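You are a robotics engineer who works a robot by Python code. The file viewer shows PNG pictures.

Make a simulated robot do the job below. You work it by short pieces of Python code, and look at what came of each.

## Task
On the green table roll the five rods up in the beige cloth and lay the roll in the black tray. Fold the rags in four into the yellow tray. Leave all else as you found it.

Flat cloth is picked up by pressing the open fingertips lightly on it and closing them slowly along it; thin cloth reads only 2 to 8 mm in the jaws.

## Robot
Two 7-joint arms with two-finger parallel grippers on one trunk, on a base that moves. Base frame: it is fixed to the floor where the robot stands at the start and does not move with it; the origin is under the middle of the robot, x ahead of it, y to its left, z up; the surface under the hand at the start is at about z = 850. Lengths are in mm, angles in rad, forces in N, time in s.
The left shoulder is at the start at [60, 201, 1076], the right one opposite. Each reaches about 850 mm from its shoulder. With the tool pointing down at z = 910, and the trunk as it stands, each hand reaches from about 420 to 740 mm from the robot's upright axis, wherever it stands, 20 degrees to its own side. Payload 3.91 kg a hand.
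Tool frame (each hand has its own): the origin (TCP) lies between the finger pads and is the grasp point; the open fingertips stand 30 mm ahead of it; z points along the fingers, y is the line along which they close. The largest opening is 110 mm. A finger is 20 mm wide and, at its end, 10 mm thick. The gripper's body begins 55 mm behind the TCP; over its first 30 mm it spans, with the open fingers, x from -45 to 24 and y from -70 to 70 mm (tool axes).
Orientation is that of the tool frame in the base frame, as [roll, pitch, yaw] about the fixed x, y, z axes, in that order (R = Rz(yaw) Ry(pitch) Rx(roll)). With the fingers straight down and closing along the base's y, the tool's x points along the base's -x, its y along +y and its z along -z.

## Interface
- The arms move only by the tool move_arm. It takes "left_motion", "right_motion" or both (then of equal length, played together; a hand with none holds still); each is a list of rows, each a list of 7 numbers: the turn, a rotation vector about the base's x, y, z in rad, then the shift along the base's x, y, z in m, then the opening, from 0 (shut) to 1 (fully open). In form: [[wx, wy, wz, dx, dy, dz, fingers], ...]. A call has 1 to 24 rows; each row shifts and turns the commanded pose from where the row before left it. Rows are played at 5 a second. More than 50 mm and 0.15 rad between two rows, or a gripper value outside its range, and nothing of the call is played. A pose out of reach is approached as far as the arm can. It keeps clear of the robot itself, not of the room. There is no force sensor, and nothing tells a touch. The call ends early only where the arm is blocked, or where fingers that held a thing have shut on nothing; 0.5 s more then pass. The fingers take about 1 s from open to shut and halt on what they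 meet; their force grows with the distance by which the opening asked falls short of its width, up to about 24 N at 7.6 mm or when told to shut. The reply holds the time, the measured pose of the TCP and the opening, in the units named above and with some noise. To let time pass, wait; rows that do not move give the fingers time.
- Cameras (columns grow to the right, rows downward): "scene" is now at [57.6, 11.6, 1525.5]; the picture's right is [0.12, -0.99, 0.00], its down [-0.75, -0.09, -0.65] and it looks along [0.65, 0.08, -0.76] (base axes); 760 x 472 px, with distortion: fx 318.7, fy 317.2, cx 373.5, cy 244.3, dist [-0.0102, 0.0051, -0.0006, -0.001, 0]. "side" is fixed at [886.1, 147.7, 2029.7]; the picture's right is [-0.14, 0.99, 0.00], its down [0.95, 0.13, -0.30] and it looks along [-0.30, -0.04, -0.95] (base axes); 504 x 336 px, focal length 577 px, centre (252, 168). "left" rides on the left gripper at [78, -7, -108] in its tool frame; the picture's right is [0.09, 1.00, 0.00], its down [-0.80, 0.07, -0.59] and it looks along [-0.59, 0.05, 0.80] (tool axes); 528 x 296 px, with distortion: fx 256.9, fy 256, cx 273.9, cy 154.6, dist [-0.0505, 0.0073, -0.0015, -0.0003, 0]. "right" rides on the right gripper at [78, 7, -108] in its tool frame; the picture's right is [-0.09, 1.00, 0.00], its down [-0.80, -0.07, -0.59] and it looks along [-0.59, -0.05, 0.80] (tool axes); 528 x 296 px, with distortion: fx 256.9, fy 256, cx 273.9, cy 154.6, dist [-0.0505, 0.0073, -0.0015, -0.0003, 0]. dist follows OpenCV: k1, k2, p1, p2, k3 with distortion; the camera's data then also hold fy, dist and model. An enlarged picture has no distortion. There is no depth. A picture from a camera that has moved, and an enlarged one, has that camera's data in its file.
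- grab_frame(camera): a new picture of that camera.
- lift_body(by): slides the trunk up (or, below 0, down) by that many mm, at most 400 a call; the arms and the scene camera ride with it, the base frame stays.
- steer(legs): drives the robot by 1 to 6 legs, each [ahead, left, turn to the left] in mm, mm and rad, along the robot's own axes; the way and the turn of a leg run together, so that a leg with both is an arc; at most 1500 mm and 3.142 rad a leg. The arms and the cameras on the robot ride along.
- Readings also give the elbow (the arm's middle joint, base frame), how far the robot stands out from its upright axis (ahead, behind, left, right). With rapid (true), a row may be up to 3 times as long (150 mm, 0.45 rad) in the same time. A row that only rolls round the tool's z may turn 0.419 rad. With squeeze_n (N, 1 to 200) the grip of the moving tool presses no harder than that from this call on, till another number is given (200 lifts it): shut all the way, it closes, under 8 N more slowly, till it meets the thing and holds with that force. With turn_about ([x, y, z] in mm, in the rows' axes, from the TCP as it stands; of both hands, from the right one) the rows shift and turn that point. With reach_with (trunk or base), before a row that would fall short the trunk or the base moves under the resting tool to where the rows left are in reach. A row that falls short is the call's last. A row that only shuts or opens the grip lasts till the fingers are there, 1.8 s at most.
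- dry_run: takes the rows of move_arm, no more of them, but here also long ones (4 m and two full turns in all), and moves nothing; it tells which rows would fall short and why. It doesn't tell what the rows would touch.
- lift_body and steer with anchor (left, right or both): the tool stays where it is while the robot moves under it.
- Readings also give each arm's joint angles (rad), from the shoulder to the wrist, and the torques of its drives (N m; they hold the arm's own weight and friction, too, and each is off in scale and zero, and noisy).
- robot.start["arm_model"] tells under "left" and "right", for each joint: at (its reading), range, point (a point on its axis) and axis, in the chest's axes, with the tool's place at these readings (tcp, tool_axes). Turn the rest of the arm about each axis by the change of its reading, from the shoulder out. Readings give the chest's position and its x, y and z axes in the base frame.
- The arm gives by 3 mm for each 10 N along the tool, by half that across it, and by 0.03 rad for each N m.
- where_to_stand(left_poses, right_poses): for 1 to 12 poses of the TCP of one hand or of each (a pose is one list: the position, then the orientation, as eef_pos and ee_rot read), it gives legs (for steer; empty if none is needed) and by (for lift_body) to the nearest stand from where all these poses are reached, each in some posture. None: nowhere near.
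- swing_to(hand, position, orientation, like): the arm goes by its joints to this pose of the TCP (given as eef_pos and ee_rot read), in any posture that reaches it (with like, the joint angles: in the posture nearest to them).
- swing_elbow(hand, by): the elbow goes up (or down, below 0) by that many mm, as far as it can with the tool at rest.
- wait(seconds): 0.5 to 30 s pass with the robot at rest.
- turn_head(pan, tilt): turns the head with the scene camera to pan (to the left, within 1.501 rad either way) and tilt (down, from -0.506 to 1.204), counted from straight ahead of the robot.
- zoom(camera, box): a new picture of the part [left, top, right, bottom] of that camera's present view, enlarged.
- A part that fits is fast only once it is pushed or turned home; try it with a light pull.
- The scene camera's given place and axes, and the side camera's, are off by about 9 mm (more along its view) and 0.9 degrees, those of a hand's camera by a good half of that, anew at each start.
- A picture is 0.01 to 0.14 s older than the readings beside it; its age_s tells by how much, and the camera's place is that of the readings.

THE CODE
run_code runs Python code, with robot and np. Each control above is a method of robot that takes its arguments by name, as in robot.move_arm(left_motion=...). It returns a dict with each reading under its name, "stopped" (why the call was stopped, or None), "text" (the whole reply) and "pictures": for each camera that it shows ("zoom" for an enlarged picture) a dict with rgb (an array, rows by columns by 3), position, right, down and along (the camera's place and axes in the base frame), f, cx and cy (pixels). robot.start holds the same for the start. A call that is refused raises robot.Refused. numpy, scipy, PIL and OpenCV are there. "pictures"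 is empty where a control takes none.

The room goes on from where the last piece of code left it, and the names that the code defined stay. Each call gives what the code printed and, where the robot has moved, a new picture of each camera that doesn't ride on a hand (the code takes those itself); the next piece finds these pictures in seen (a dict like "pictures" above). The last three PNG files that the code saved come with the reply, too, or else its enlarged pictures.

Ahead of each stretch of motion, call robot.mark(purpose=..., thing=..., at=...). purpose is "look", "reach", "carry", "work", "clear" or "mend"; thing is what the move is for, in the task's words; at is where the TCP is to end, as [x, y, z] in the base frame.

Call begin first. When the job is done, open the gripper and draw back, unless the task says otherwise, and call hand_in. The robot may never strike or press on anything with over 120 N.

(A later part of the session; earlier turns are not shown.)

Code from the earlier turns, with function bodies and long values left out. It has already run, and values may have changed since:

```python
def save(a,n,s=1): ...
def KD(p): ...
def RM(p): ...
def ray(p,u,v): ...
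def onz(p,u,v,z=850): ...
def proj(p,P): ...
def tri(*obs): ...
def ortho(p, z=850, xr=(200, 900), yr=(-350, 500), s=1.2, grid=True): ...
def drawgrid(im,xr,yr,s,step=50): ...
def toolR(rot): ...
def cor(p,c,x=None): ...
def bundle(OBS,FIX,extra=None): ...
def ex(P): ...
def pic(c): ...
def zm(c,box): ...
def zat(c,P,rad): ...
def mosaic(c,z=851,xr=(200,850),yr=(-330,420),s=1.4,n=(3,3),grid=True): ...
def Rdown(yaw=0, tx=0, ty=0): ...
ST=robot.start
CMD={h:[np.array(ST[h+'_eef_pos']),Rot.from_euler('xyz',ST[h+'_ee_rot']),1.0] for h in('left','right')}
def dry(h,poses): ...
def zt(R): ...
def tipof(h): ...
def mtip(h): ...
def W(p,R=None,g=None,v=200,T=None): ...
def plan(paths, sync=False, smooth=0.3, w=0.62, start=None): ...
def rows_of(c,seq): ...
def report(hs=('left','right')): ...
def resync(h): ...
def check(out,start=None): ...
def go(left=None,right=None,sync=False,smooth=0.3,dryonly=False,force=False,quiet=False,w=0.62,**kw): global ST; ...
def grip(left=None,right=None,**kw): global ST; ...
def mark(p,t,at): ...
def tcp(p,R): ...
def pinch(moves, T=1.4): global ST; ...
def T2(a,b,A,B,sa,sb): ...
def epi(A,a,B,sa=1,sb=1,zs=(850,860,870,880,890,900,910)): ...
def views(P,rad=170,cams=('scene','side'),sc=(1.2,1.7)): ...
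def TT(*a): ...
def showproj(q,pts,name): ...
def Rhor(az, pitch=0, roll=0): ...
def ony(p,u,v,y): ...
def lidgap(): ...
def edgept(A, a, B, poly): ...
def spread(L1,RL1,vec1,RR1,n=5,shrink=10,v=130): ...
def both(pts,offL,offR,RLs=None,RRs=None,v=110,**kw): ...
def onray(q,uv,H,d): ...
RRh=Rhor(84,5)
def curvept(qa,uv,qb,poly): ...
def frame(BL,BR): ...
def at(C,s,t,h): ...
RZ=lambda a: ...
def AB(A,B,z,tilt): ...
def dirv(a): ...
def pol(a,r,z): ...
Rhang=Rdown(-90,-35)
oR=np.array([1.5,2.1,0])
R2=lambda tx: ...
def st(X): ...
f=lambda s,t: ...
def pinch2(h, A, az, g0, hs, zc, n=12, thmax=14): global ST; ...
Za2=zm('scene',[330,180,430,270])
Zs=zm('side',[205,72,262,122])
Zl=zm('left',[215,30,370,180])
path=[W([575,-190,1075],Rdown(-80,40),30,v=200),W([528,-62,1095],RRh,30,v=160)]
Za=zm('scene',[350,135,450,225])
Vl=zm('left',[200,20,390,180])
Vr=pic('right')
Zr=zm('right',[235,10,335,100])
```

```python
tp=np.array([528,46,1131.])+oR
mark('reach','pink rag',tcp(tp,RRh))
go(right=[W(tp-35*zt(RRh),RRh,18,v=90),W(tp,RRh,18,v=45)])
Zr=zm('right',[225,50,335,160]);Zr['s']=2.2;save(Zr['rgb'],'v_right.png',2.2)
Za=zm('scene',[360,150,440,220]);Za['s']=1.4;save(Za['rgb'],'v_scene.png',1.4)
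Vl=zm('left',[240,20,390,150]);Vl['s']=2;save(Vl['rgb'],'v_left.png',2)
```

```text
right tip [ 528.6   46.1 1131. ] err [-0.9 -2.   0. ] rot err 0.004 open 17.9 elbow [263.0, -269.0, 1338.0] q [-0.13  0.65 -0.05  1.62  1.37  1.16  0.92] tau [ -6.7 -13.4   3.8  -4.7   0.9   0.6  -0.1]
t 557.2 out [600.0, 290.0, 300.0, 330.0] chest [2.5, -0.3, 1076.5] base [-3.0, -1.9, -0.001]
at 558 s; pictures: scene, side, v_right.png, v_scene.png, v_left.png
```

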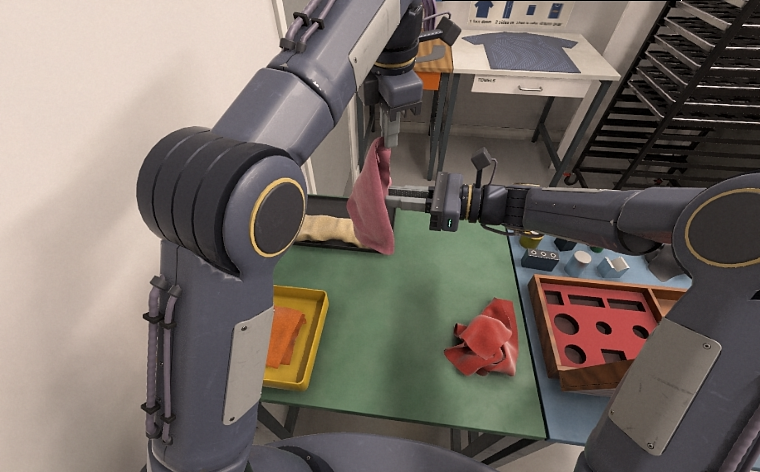

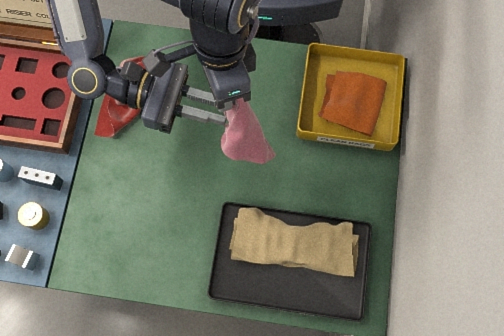

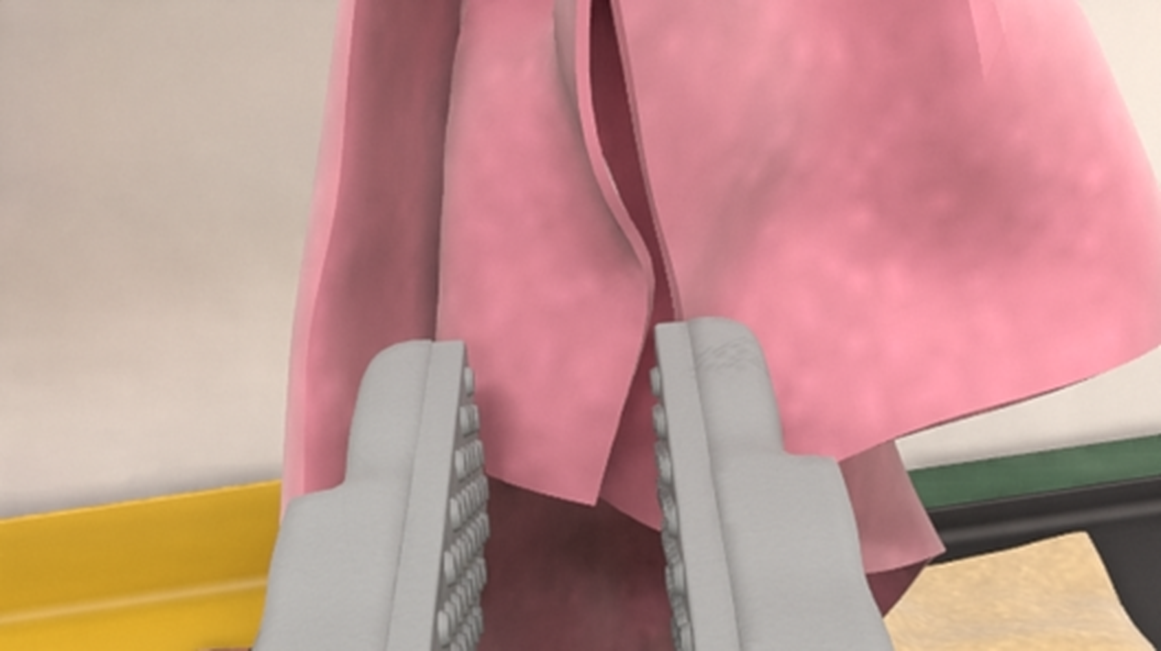

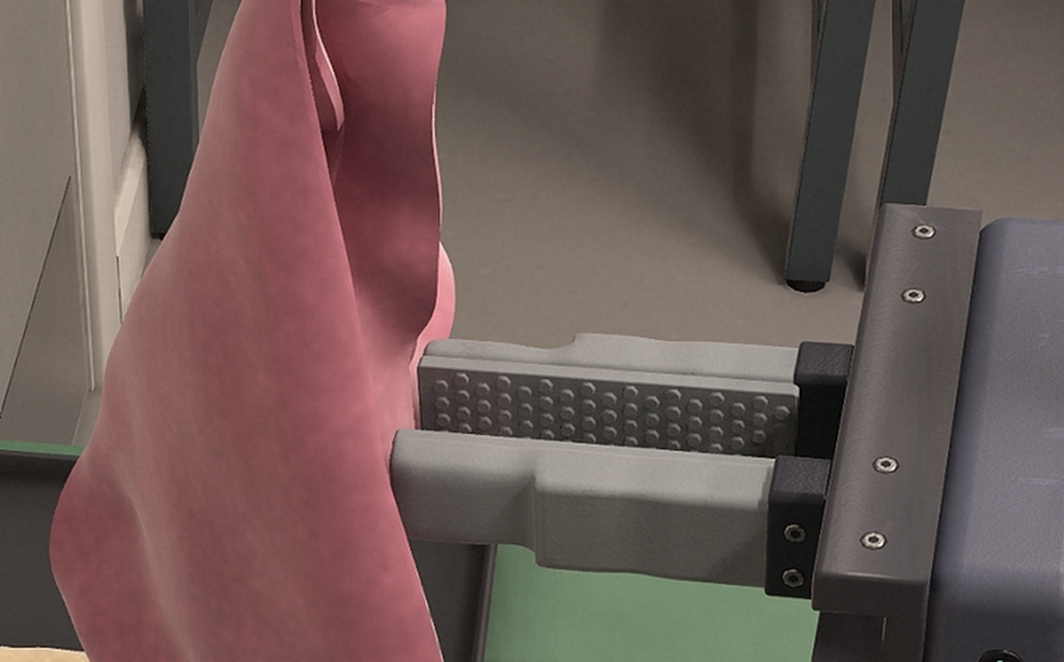

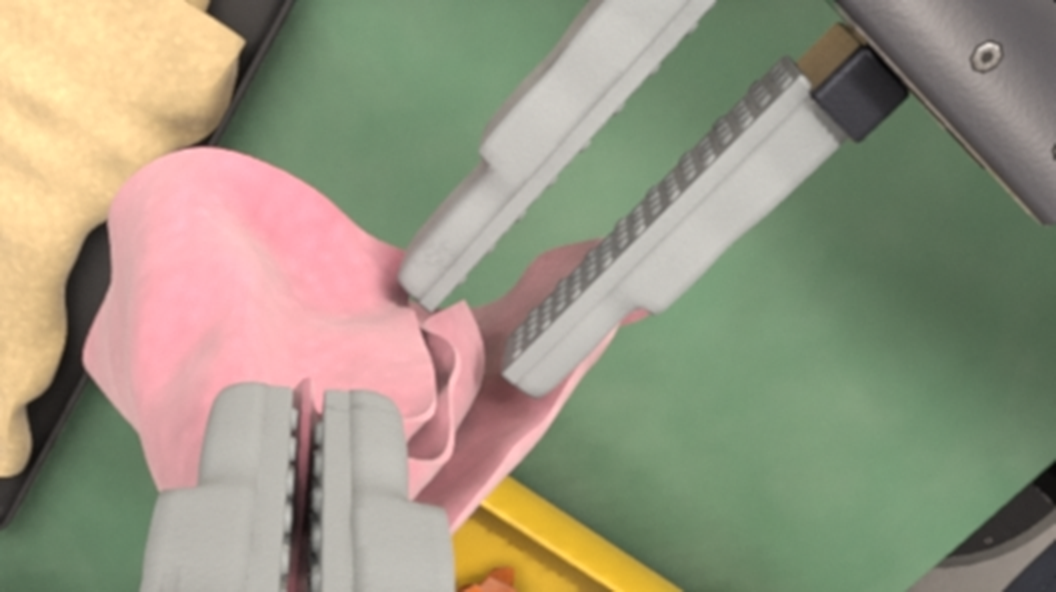

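```python
tp=np.array([526.5,45,1102.])+oR
mark('mend','pink rag',tcp(tp,RRh))
go(right=[W(tp+[0,-10,10],RRh,18,v=50),W(tp,RRh,18,v=40)])
robot.wait(seconds=1.0)
Zr=zm('right',[225,30,335,150]);Zr['s']=2.2;save(Zr['rgb'],'v_right.png',2.2)
Za=zm('scene',[360,160,440,230]);Za['s']=1.4;save(Za['rgb'],'v_scene.png',1.4)
Vl=zm('left',[240,20,390,150]);Vl['s']=2;save(Vl['rgb'],'v_left.png',2)
```

```text
right tip [ 527.4   44.4 1102. ] err [-0.6 -2.7 -0. ] rot err 0.006 open 17.9 elbow [277.0, -270.0, 1327.0] q [-0.1   0.7  -0.05  1.65  1.39  1.17  0.83] tau [ -7.  -13.7   3.6  -4.6   0.8   0.6   0. ]
t 559.6 out [600.0, 290.0, 300.0, 340.0] chest [2.5, -0.4, 1076.5] base [-3.0, -1.9, -0.001]
at 561 s; pictures: scene, side, v_right.png, v_scene.png, v_left.png
```

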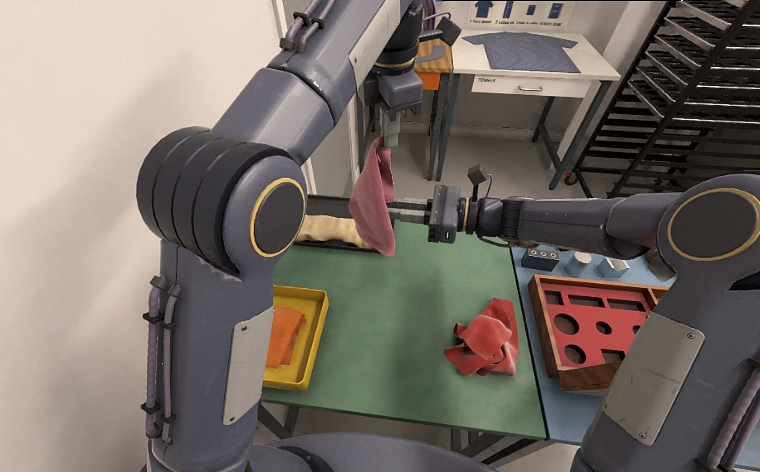

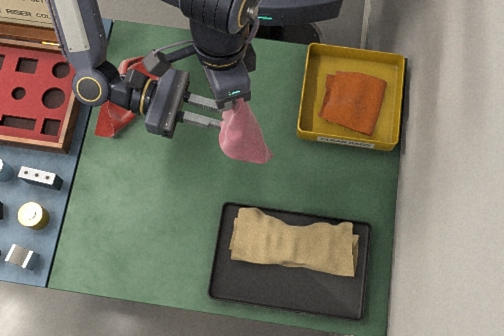

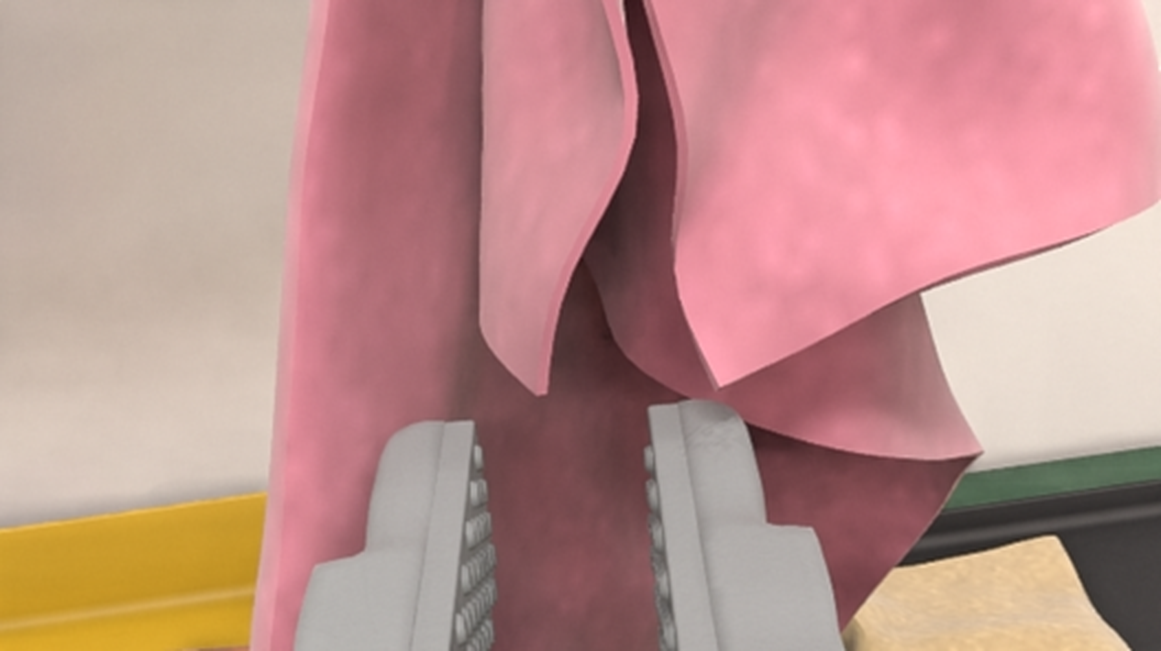

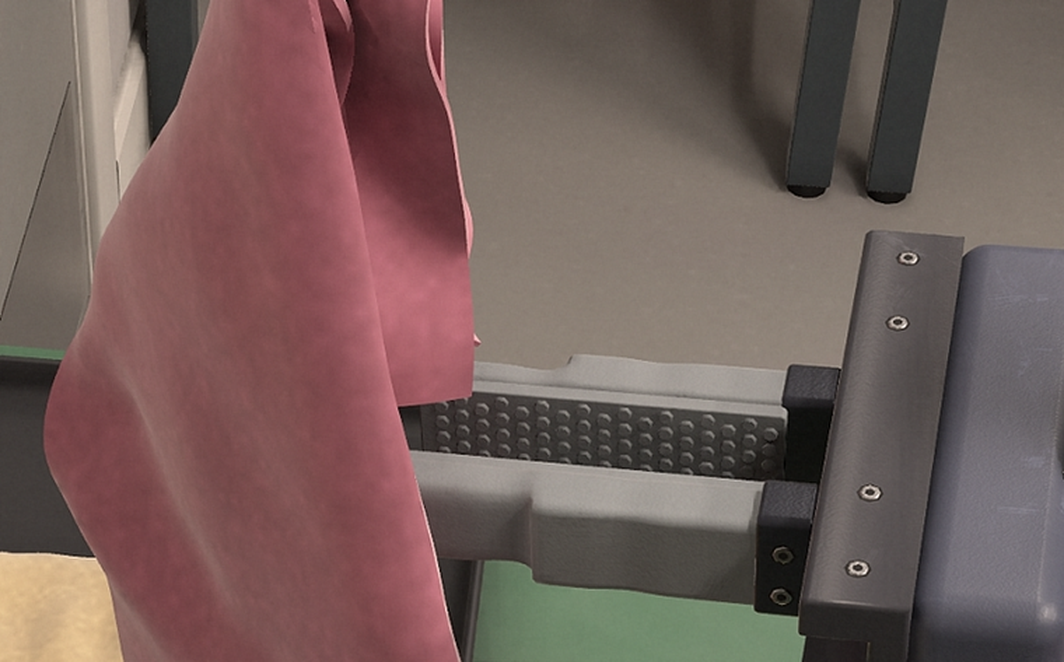

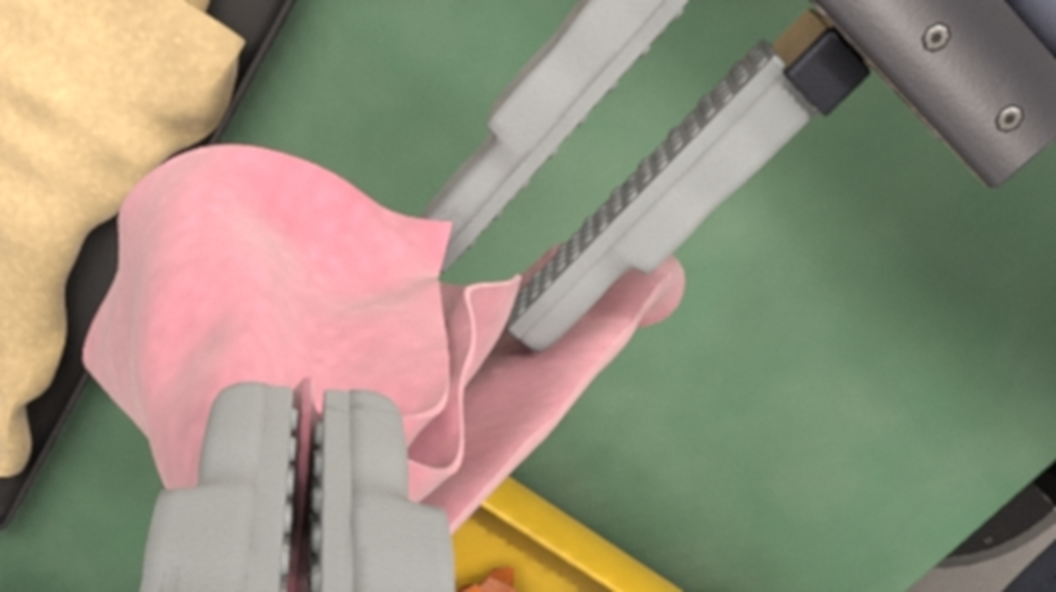

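```python
c3=TT((Za,(471,397)),(Vl,(521,276)),(Zr,(540,394)))
c4=TT((Za,(480,344)),(Vl,(451,221)),(Zr,(720,387)))
R=CMD['right'][1];p=mtip('right')
for nm,v in [('padA',[10,9,0]),('padB',[10,-9,0])]: print(nm,(p+R.apply(v)).round(1),proj(Zr,[p+R.apply(v)])*2.2,proj(Za,[p+R.apply(v)])*1.4,proj(Vl,[p+R.apply(v)])*2)
print('near pad top');TT((Vl,(511,326)),(Zr,(473,421)))
print('L3 bend');curvept(Zr,(480,325),Za,[(471,397),(430,402),(397,406)])
print('L3 side');curvept(Zr,(575,265),Za,[(471,397),(473,330),(470,260),(460,180)]);curvept(Zr,(630,150),Za,[(471,397),(473,330),(470,260),(460,180)])
print('L4 side');curvept(Zr,(677,270),Vl,[(451,221),(440,280),(445,340),(447,390)])
```

```text
[ 524.6   34.9 1120.8] [1.1 1.3 0.6]
[ 543.    34.6 1119. ] [1.  1.2 0.5]
padA [ 536.4   44.3 1112. ] [[638.47  407.282]] [[423.713 386.409]] [[452.11  263.305]]
padB [ 518.5   46.2 1112. ] [[476.045 420.83 ]] [[405.44  444.454]] [[512.491 316.645]]
near pad top
[ 517.7   48.3 1110.9] [0.5 0.5]
L3 bend
(480, 325) [ 520.    48.4 1121.5] 1.4 [397. 406.]
L3 side
(575, 265) [ 529.8   34.5 1133.9] 0.0 [473. 328.]
(630, 150) [ 535.7   36.  1143.4] 0.0 [470. 270.]
L4 side
(677, 270) [ 540.5   40.6 1129.1] 0.1 [444. 260.]
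at 561 s; pictures: none, as the robot has not moved
```

```python
tp=np.array([523.5,52,1125.])+oR
go(right=[W(tp+[0,-2,-17],RRh,14,v=30),W(tp,RRh,14,v=30)])
Zr=zm('right',[225,40,335,160]);Zr['s']=2.2;save(Zr['rgb'],'v_right.png',2.2)
Za=zm('scene',[360,160,440,230]);Za['s']=1.4;save(Za['rgb'],'v_scene.png',1.4)
Vl=zm('left',[240,20,390,150]);Vl['s']=2;save(Vl['rgb'],'v_left.png',2)
```

```text
right tip [ 524.4   51.6 1124.9] err [-0.6 -2.5 -0.1] rot err 0.005 open 12.9 elbow [265.0, -269.0, 1337.0] q [-0.13  0.66 -0.04  1.65  1.39  1.15  0.88] tau [ -6.8 -13.2   3.6  -4.7   0.9   0.6  -0. ]
t 562.2 out [600.0, 290.0, 300.0, 330.0] chest [2.5, -0.4, 1076.5] base [-3.0, -1.9, -0.001]
at 563 s; pictures: scene, side, v_right.png, v_scene.png, v_left.png
```

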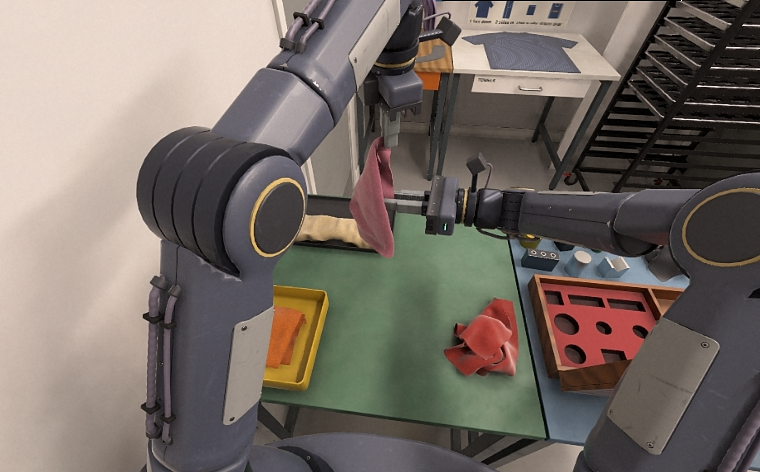

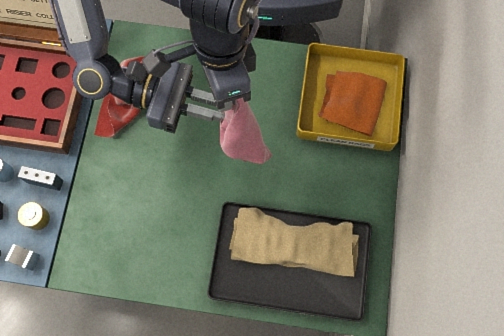

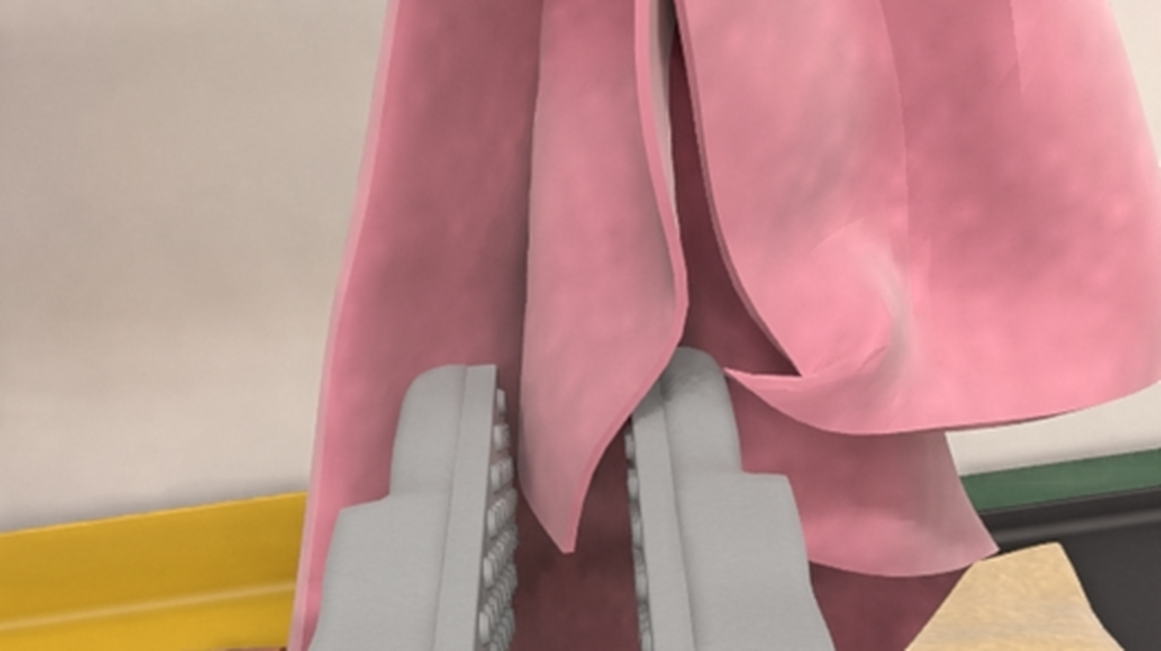

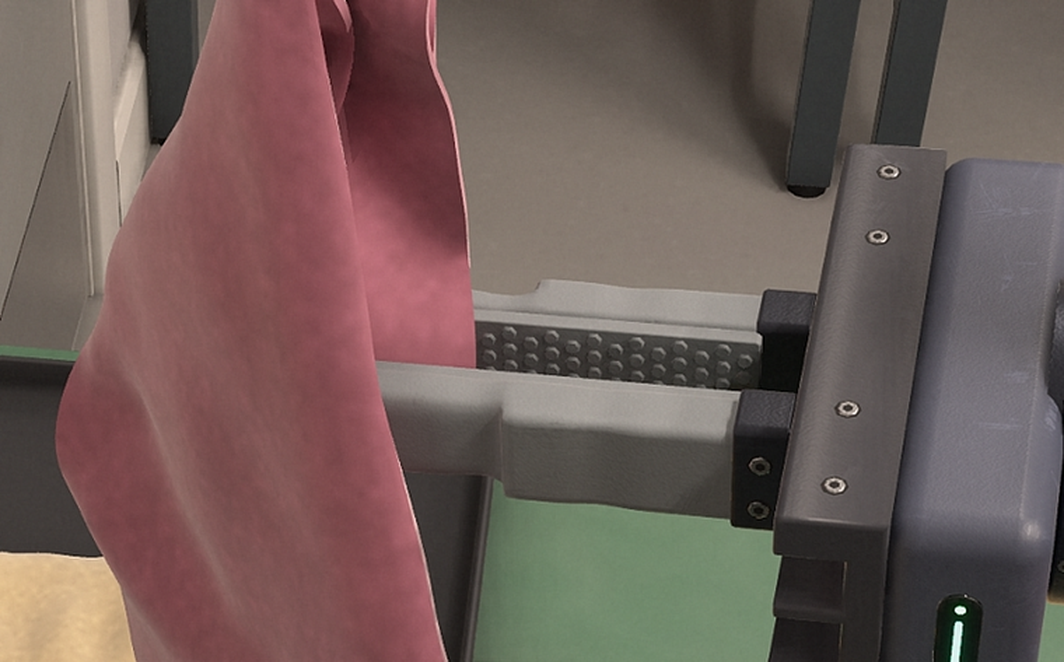

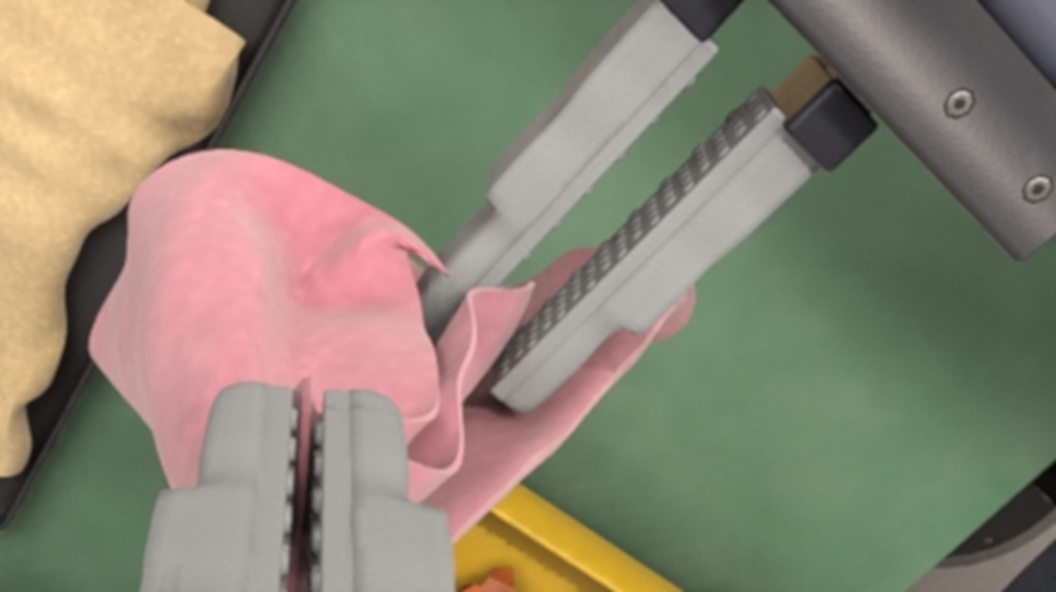

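```python
go(right=[W(tipof('right')+[0,1,3],T=0.2)],smooth=0.1,quiet=True)
grip(right=0)
print(ST['right_opening'])
if 1.0<ST['right_opening']<3:
    mark('work','pink rag',tcp(np.array([527,-30,1205.]),Rdown(-92,60)))
    go(right=[W([522,10,1150],Rdown(-94,75),v=90),W([527,-30,1205],Rdown(-92,60),v=100)],left=[W([552,62,1222],v=30)])
    Va,Vb=views([520,20,1120],170,sc=(1.3,1.8))
```

```text
open 2.5 1.8 None
1.8
left tip [ 552.4   59.4 1222.3] err [ 0.4 -2.6  0.3] rot err 0.006 open 2.5 elbow [233.0, 151.0, 1363.0] q [-0.7   0.73 -0.48  0.7  -0.05  1.74  2.35] tau [ -3.5 -10.7  -1.   -5.2  -1.6   0.    0. ]
right tip [ 526.4  -30.9 1205.5] err [-0.6 -0.9  0.5] rot err 0.005 open 1.8 elbow [216.0, -265.0, 1370.0] q [-0.26  0.5  -0.22  1.25  0.81  1.41  1.53] tau [ -4.  -12.5   1.4  -6.9   0.7   0.2  -0.1]
t 566.3 out [600.0, 290.0, 300.0, 320.0] chest [2.4, -0.5, 1076.5] base [-3.0, -1.9, -0.001]
at 567 s; pictures: scene, side, v_scene.png, v_side.png
```

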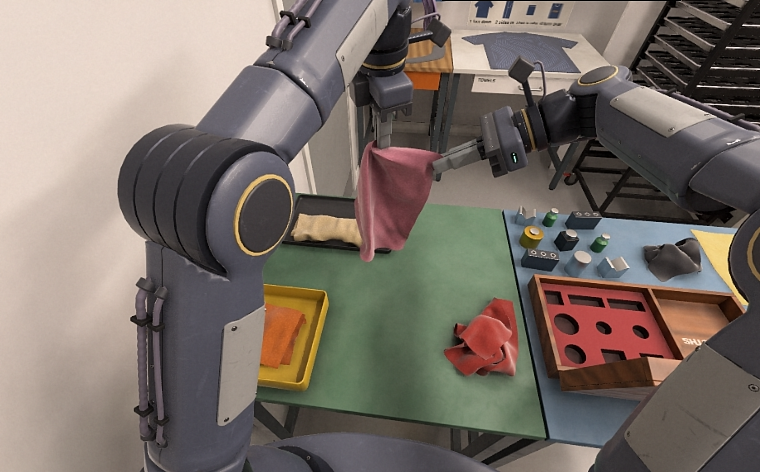

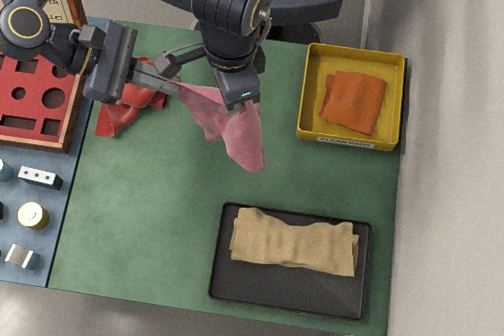

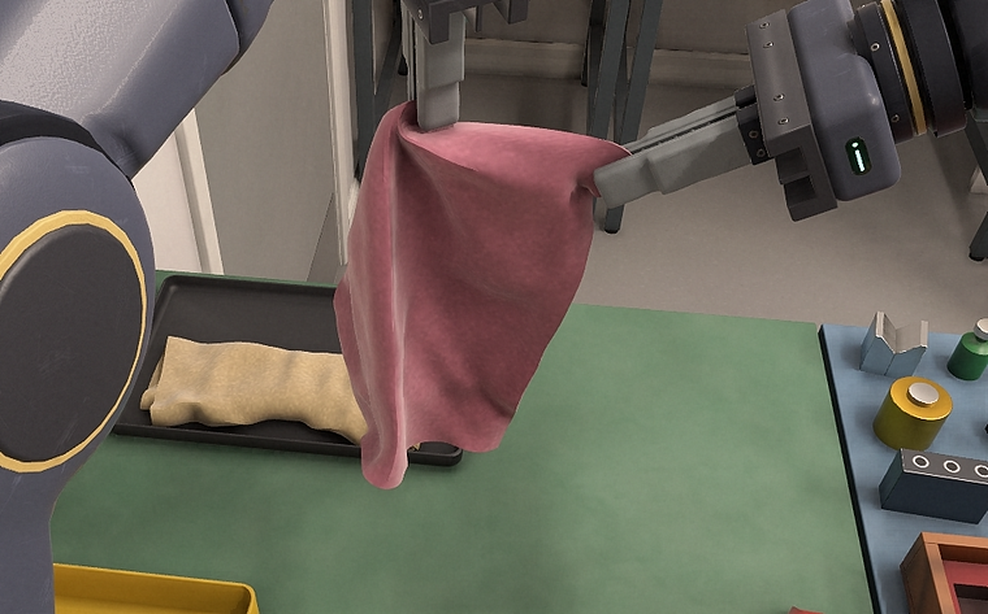

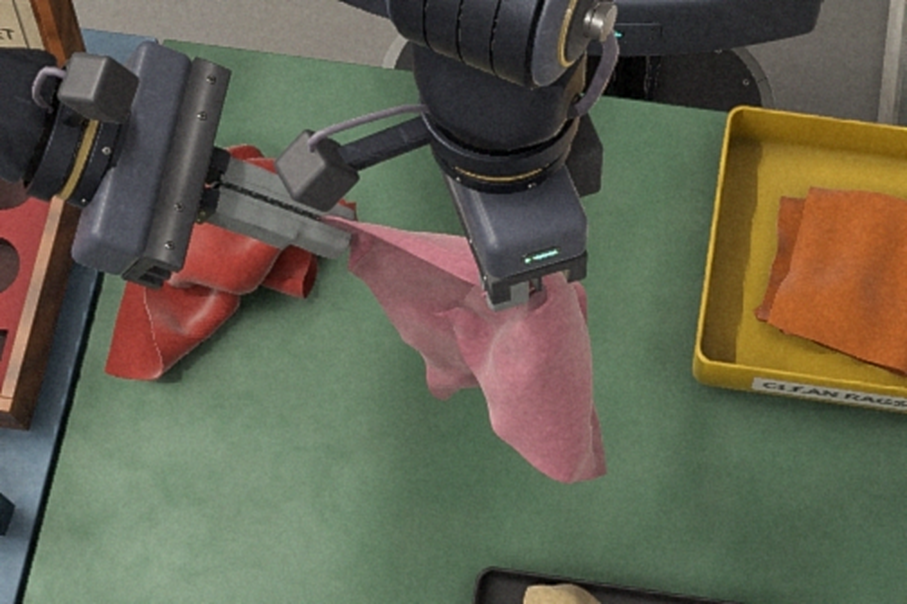

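```python
RLh=Rhor(-86,12)
mark('clear','pink rag',tcp(np.array([535,60,1080.]),RLh))
go(left=[W([552,56,1222],None,24,T=0.5),W([552,95,1225],Rdown(112,-15,-4),24,v=120),W([540,85,1130],Rdown(100,-50),24,v=140),W([535,40,1050],RLh,24,v=140)],
   right=[W(None,T=0.7),W([527,-80,1222],Rdown(-91,30),v=100),W([525,-115,1228],Rdown(-90,0),v=100)])
robot.wait(seconds=1.5)
Va,Vb=views([520,-100,1060],200,sc=(1.3,1.8))
Vl=pic('left');Vl['s']=2;save(Vl['rgb'],'v_left.png',2)
```

```text
left tip [ 535.3   38.7 1049.9] err [ 0.3 -1.3 -0.1] rot err 0.004 open 23.7 elbow [283.9, 319.0, 1302.0] q [0.15 0.73 0.04 1.56 1.09 1.22 0.89] tau [ -8.1 -11.3   2.7  -3.5   1.3   0.7   0.1]
right tip [ 523.9 -117.8 1228.2] err [-1.1 -2.8  0.2] rot err 0.005 open 1.8 elbow [230.0, -178.0, 1368.0] q [-0.62  0.67 -0.48  0.72 -0.06  1.88  1.78] tau [ -6.8 -12.2   1.   -6.2   0.   -0.   -0. ]
t 571.1 out [590.0, 290.0, 390.0, 300.0] chest [2.5, 0.4, 1076.5] base [-3.0, -1.9, -0.001]
at 574 s; pictures: scene, side, v_scene.png, v_side.png, v_left.png
```

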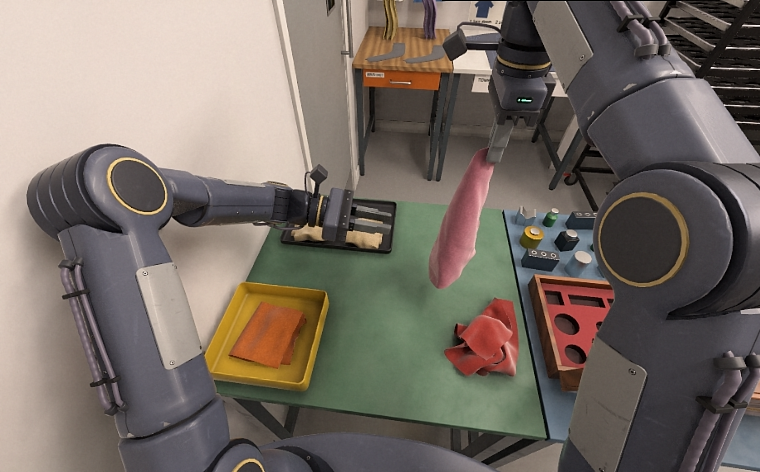

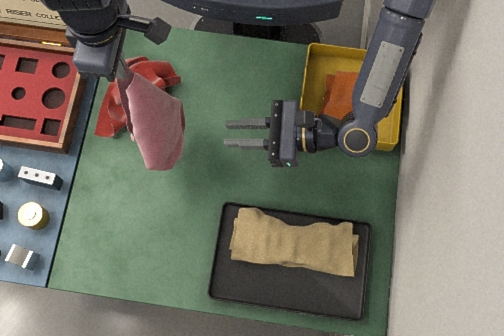

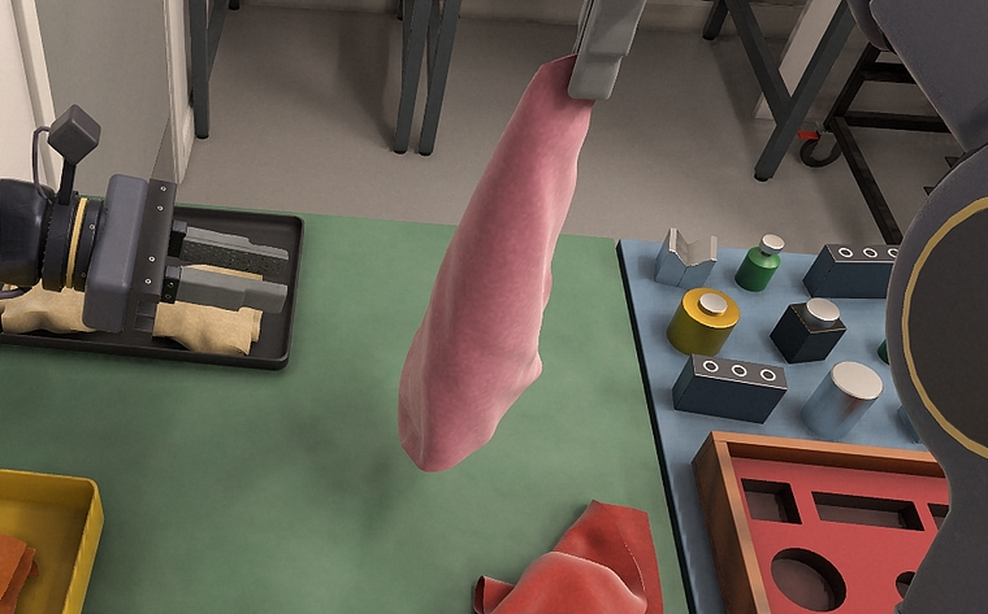

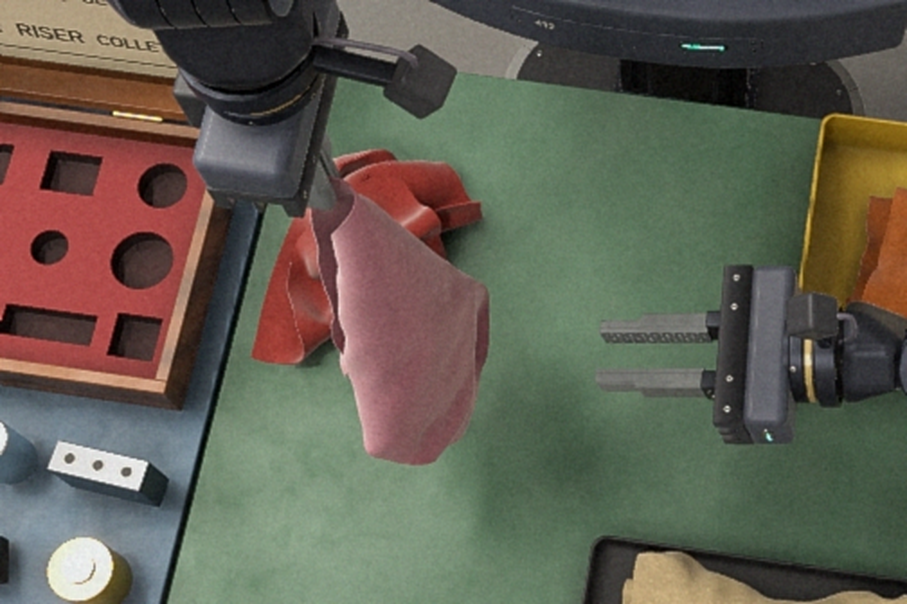

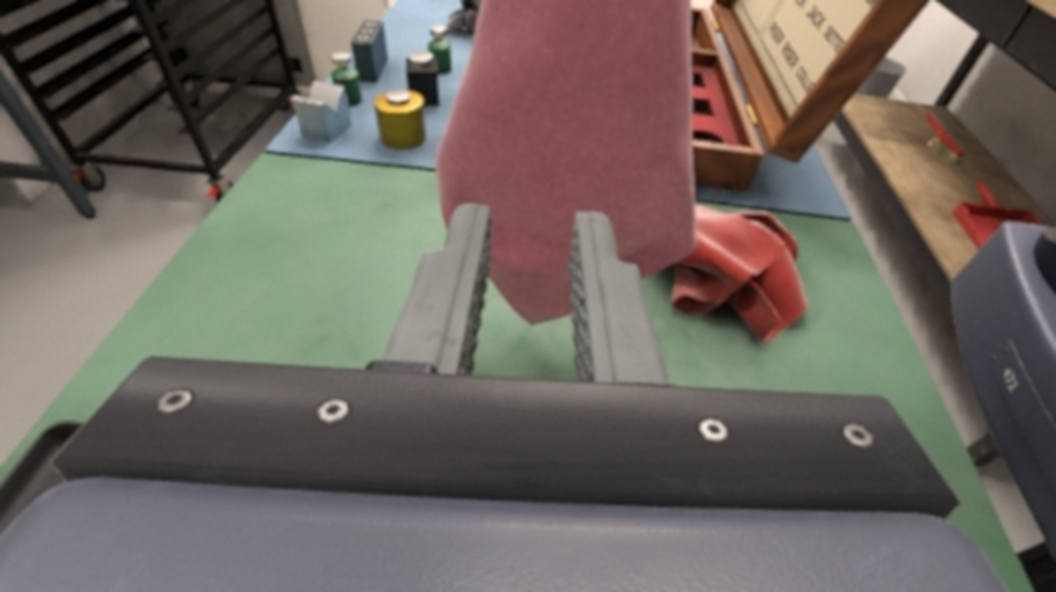

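```python
Za=zm('scene',[400,140,520,300]);Za['s']=2;save(Za['rgb'],'v_scene.png',2)
Zb=zm('side',[105,60,200,178]);Zb['s']=2.5;save(Zb['rgb'],'v_side.png',2.5)
Vr=pic('right');Vr['s']=2.4;save(Vr['rgb'],'v_right.png',2.4)
TT((Va,(432,470)),(Vl,(535,323)))
```

```text
[534.  -94.4 847.2] [3.2 3.2]
at 577 s; pictures: v_scene.png, v_side.png, v_right.png
```

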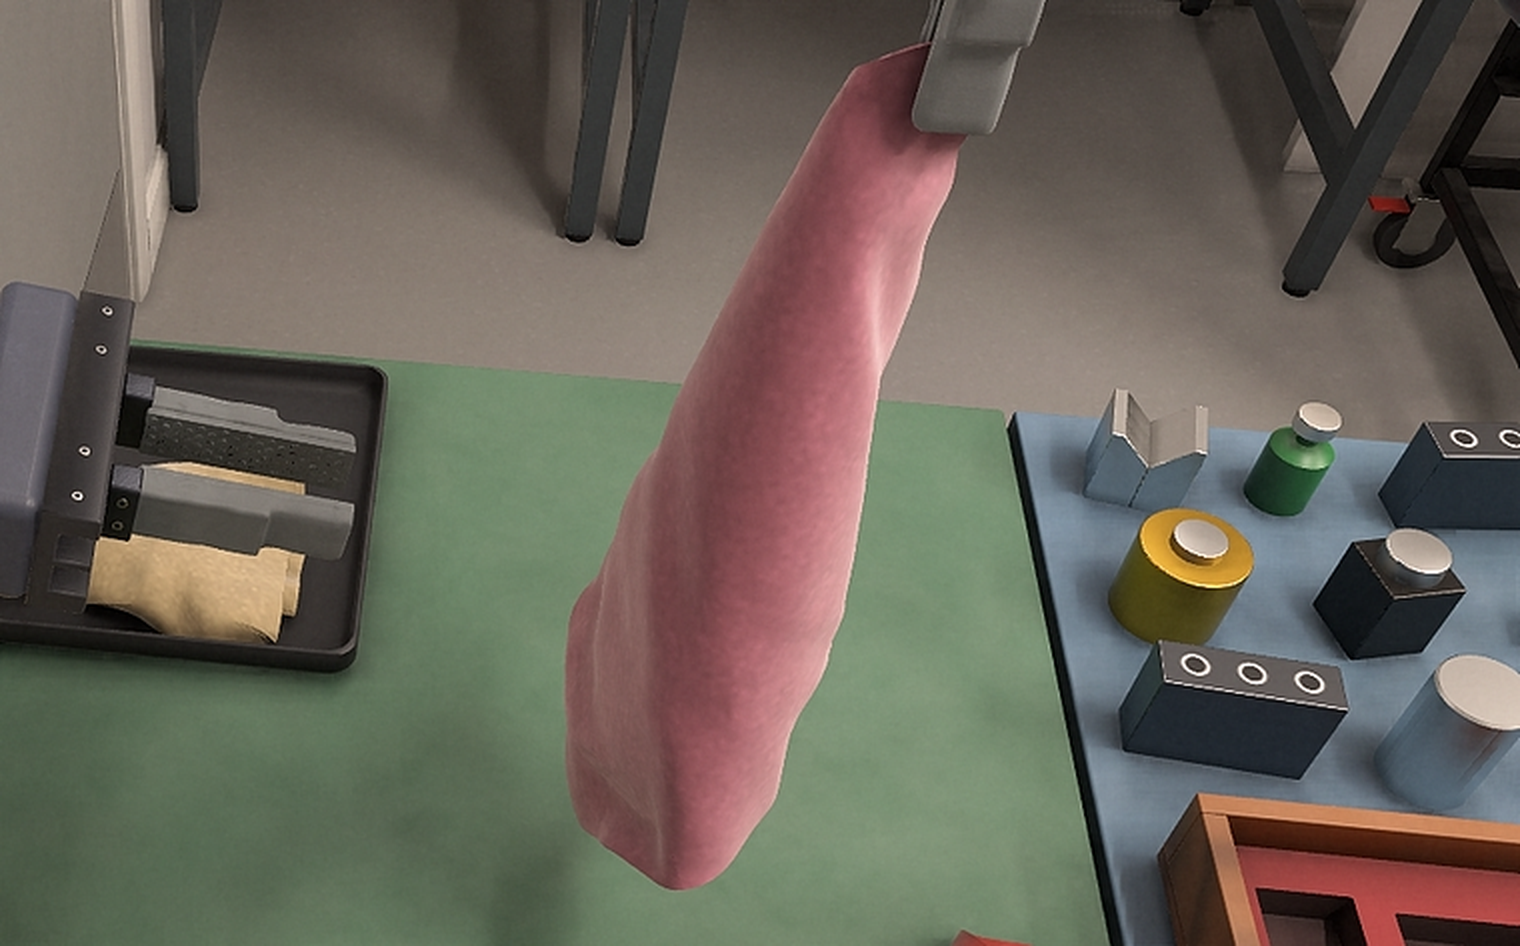

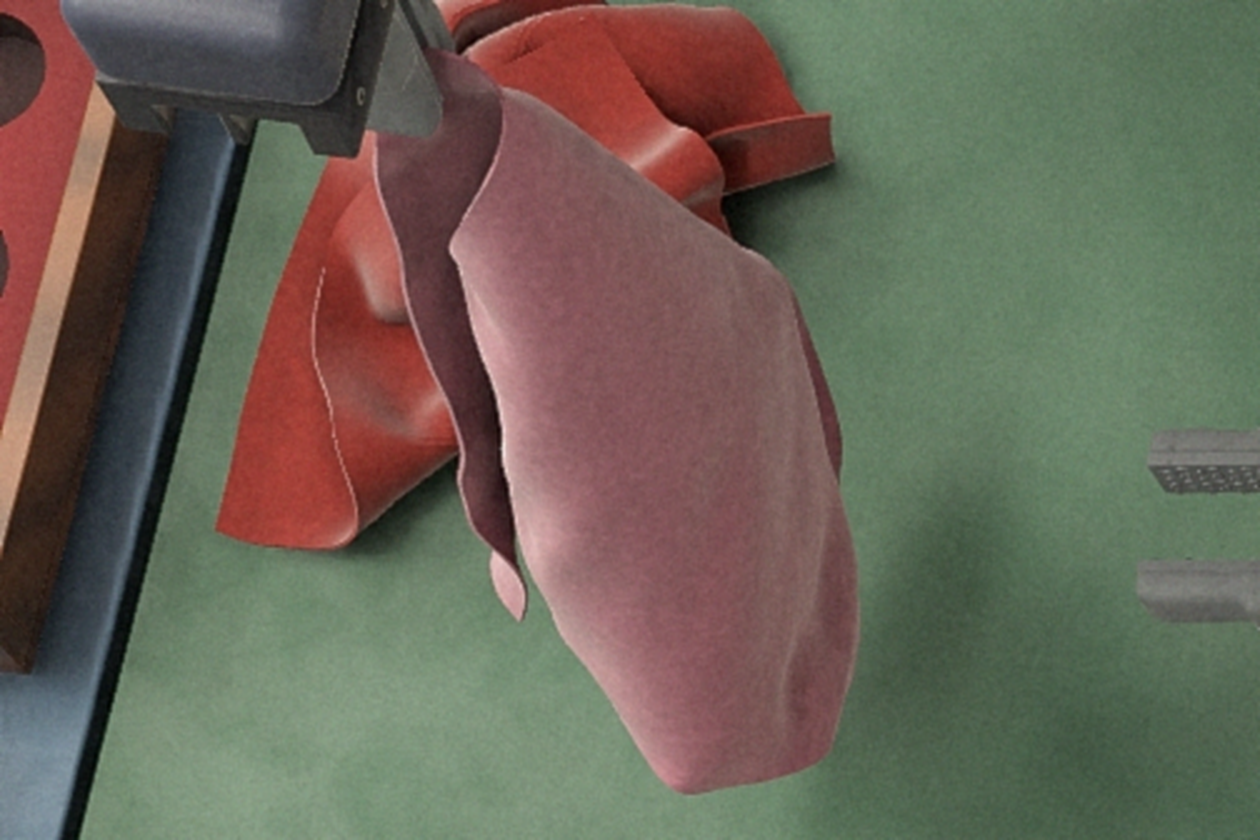

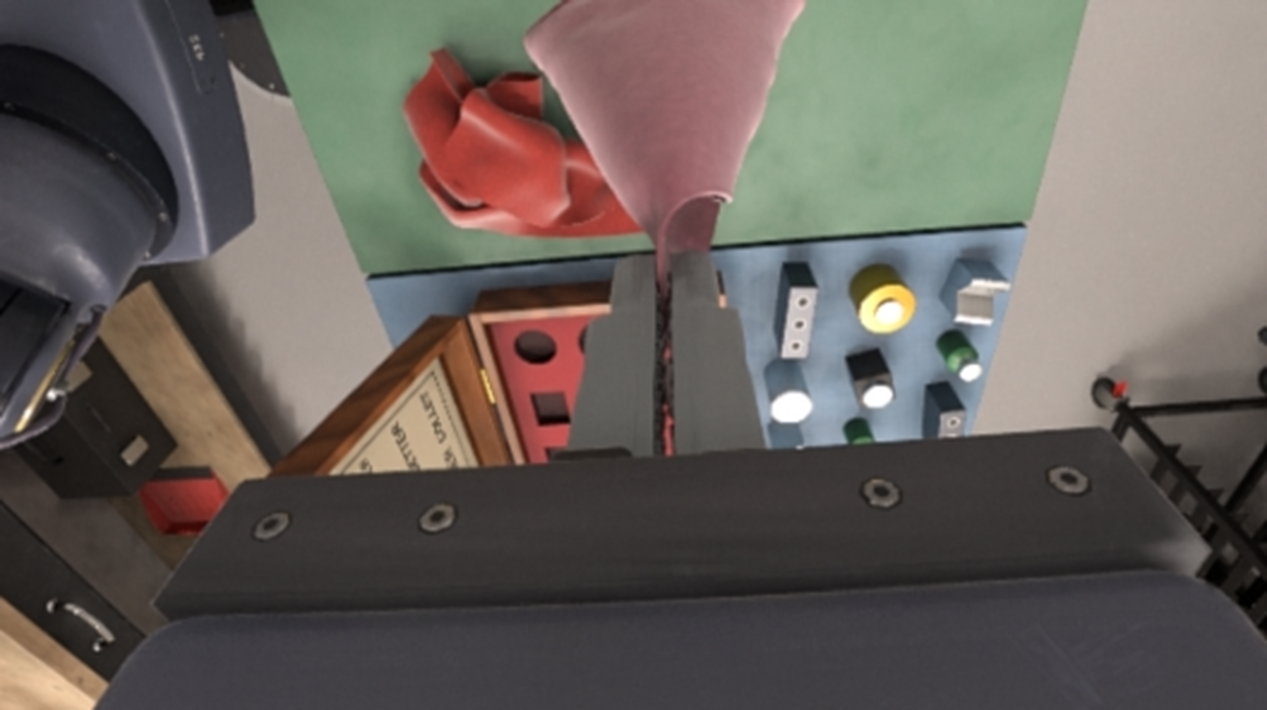

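```python
mark('work','pink rag',tcp(np.array([525,-125,1235.]),Rhang))
go(right=[W([525,-125,1235],Rhang,v=60)],left=[W([535,20,1050],v=40)])
robot.wait(seconds=1.5)
Za=zm('scene',[400,140,520,300]);Za['s']=1.6;save(Za['rgb'],'v_scene.png',1.6)
Zb=zm('side',[100,60,200,178]);Zb['s']=2.2;save(Zb['rgb'],'v_side.png',2.2)
Vl=pic('left');Vl['s']=2;save(Vl['rgb'],'v_left.png',2)
```

```text
left tip [ 535.7   19.1 1049.4] err [ 0.7 -0.9 -0.6] rot err 0.003 open 23.7 elbow [287.0, 312.0, 1301.0] q [0.12 0.74 0.06 1.57 1.12 1.18 0.89] tau [ -8.1 -11.4   2.7  -3.6   1.2   0.7   0. ]
right tip [ 524.2 -127.3 1235.9] err [-0.8 -2.3  0.9] rot err 0.004 open 1.8 elbow [241.0, -99.0, 1343.0] q [-0.8   0.88 -0.65  0.64 -0.48  2.    1.7 ] tau [ -6.2 -13.4   0.   -6.   -0.5   0.1  -0.1]
t 578.5 out [590.0, 290.0, 380.0, 300.0] chest [2.6, 0.7, 1076.5] base [-3.0, -1.9, -0.001]
at 581 s; pictures: scene, side, v_scene.png, v_side.png, v_left.png
```

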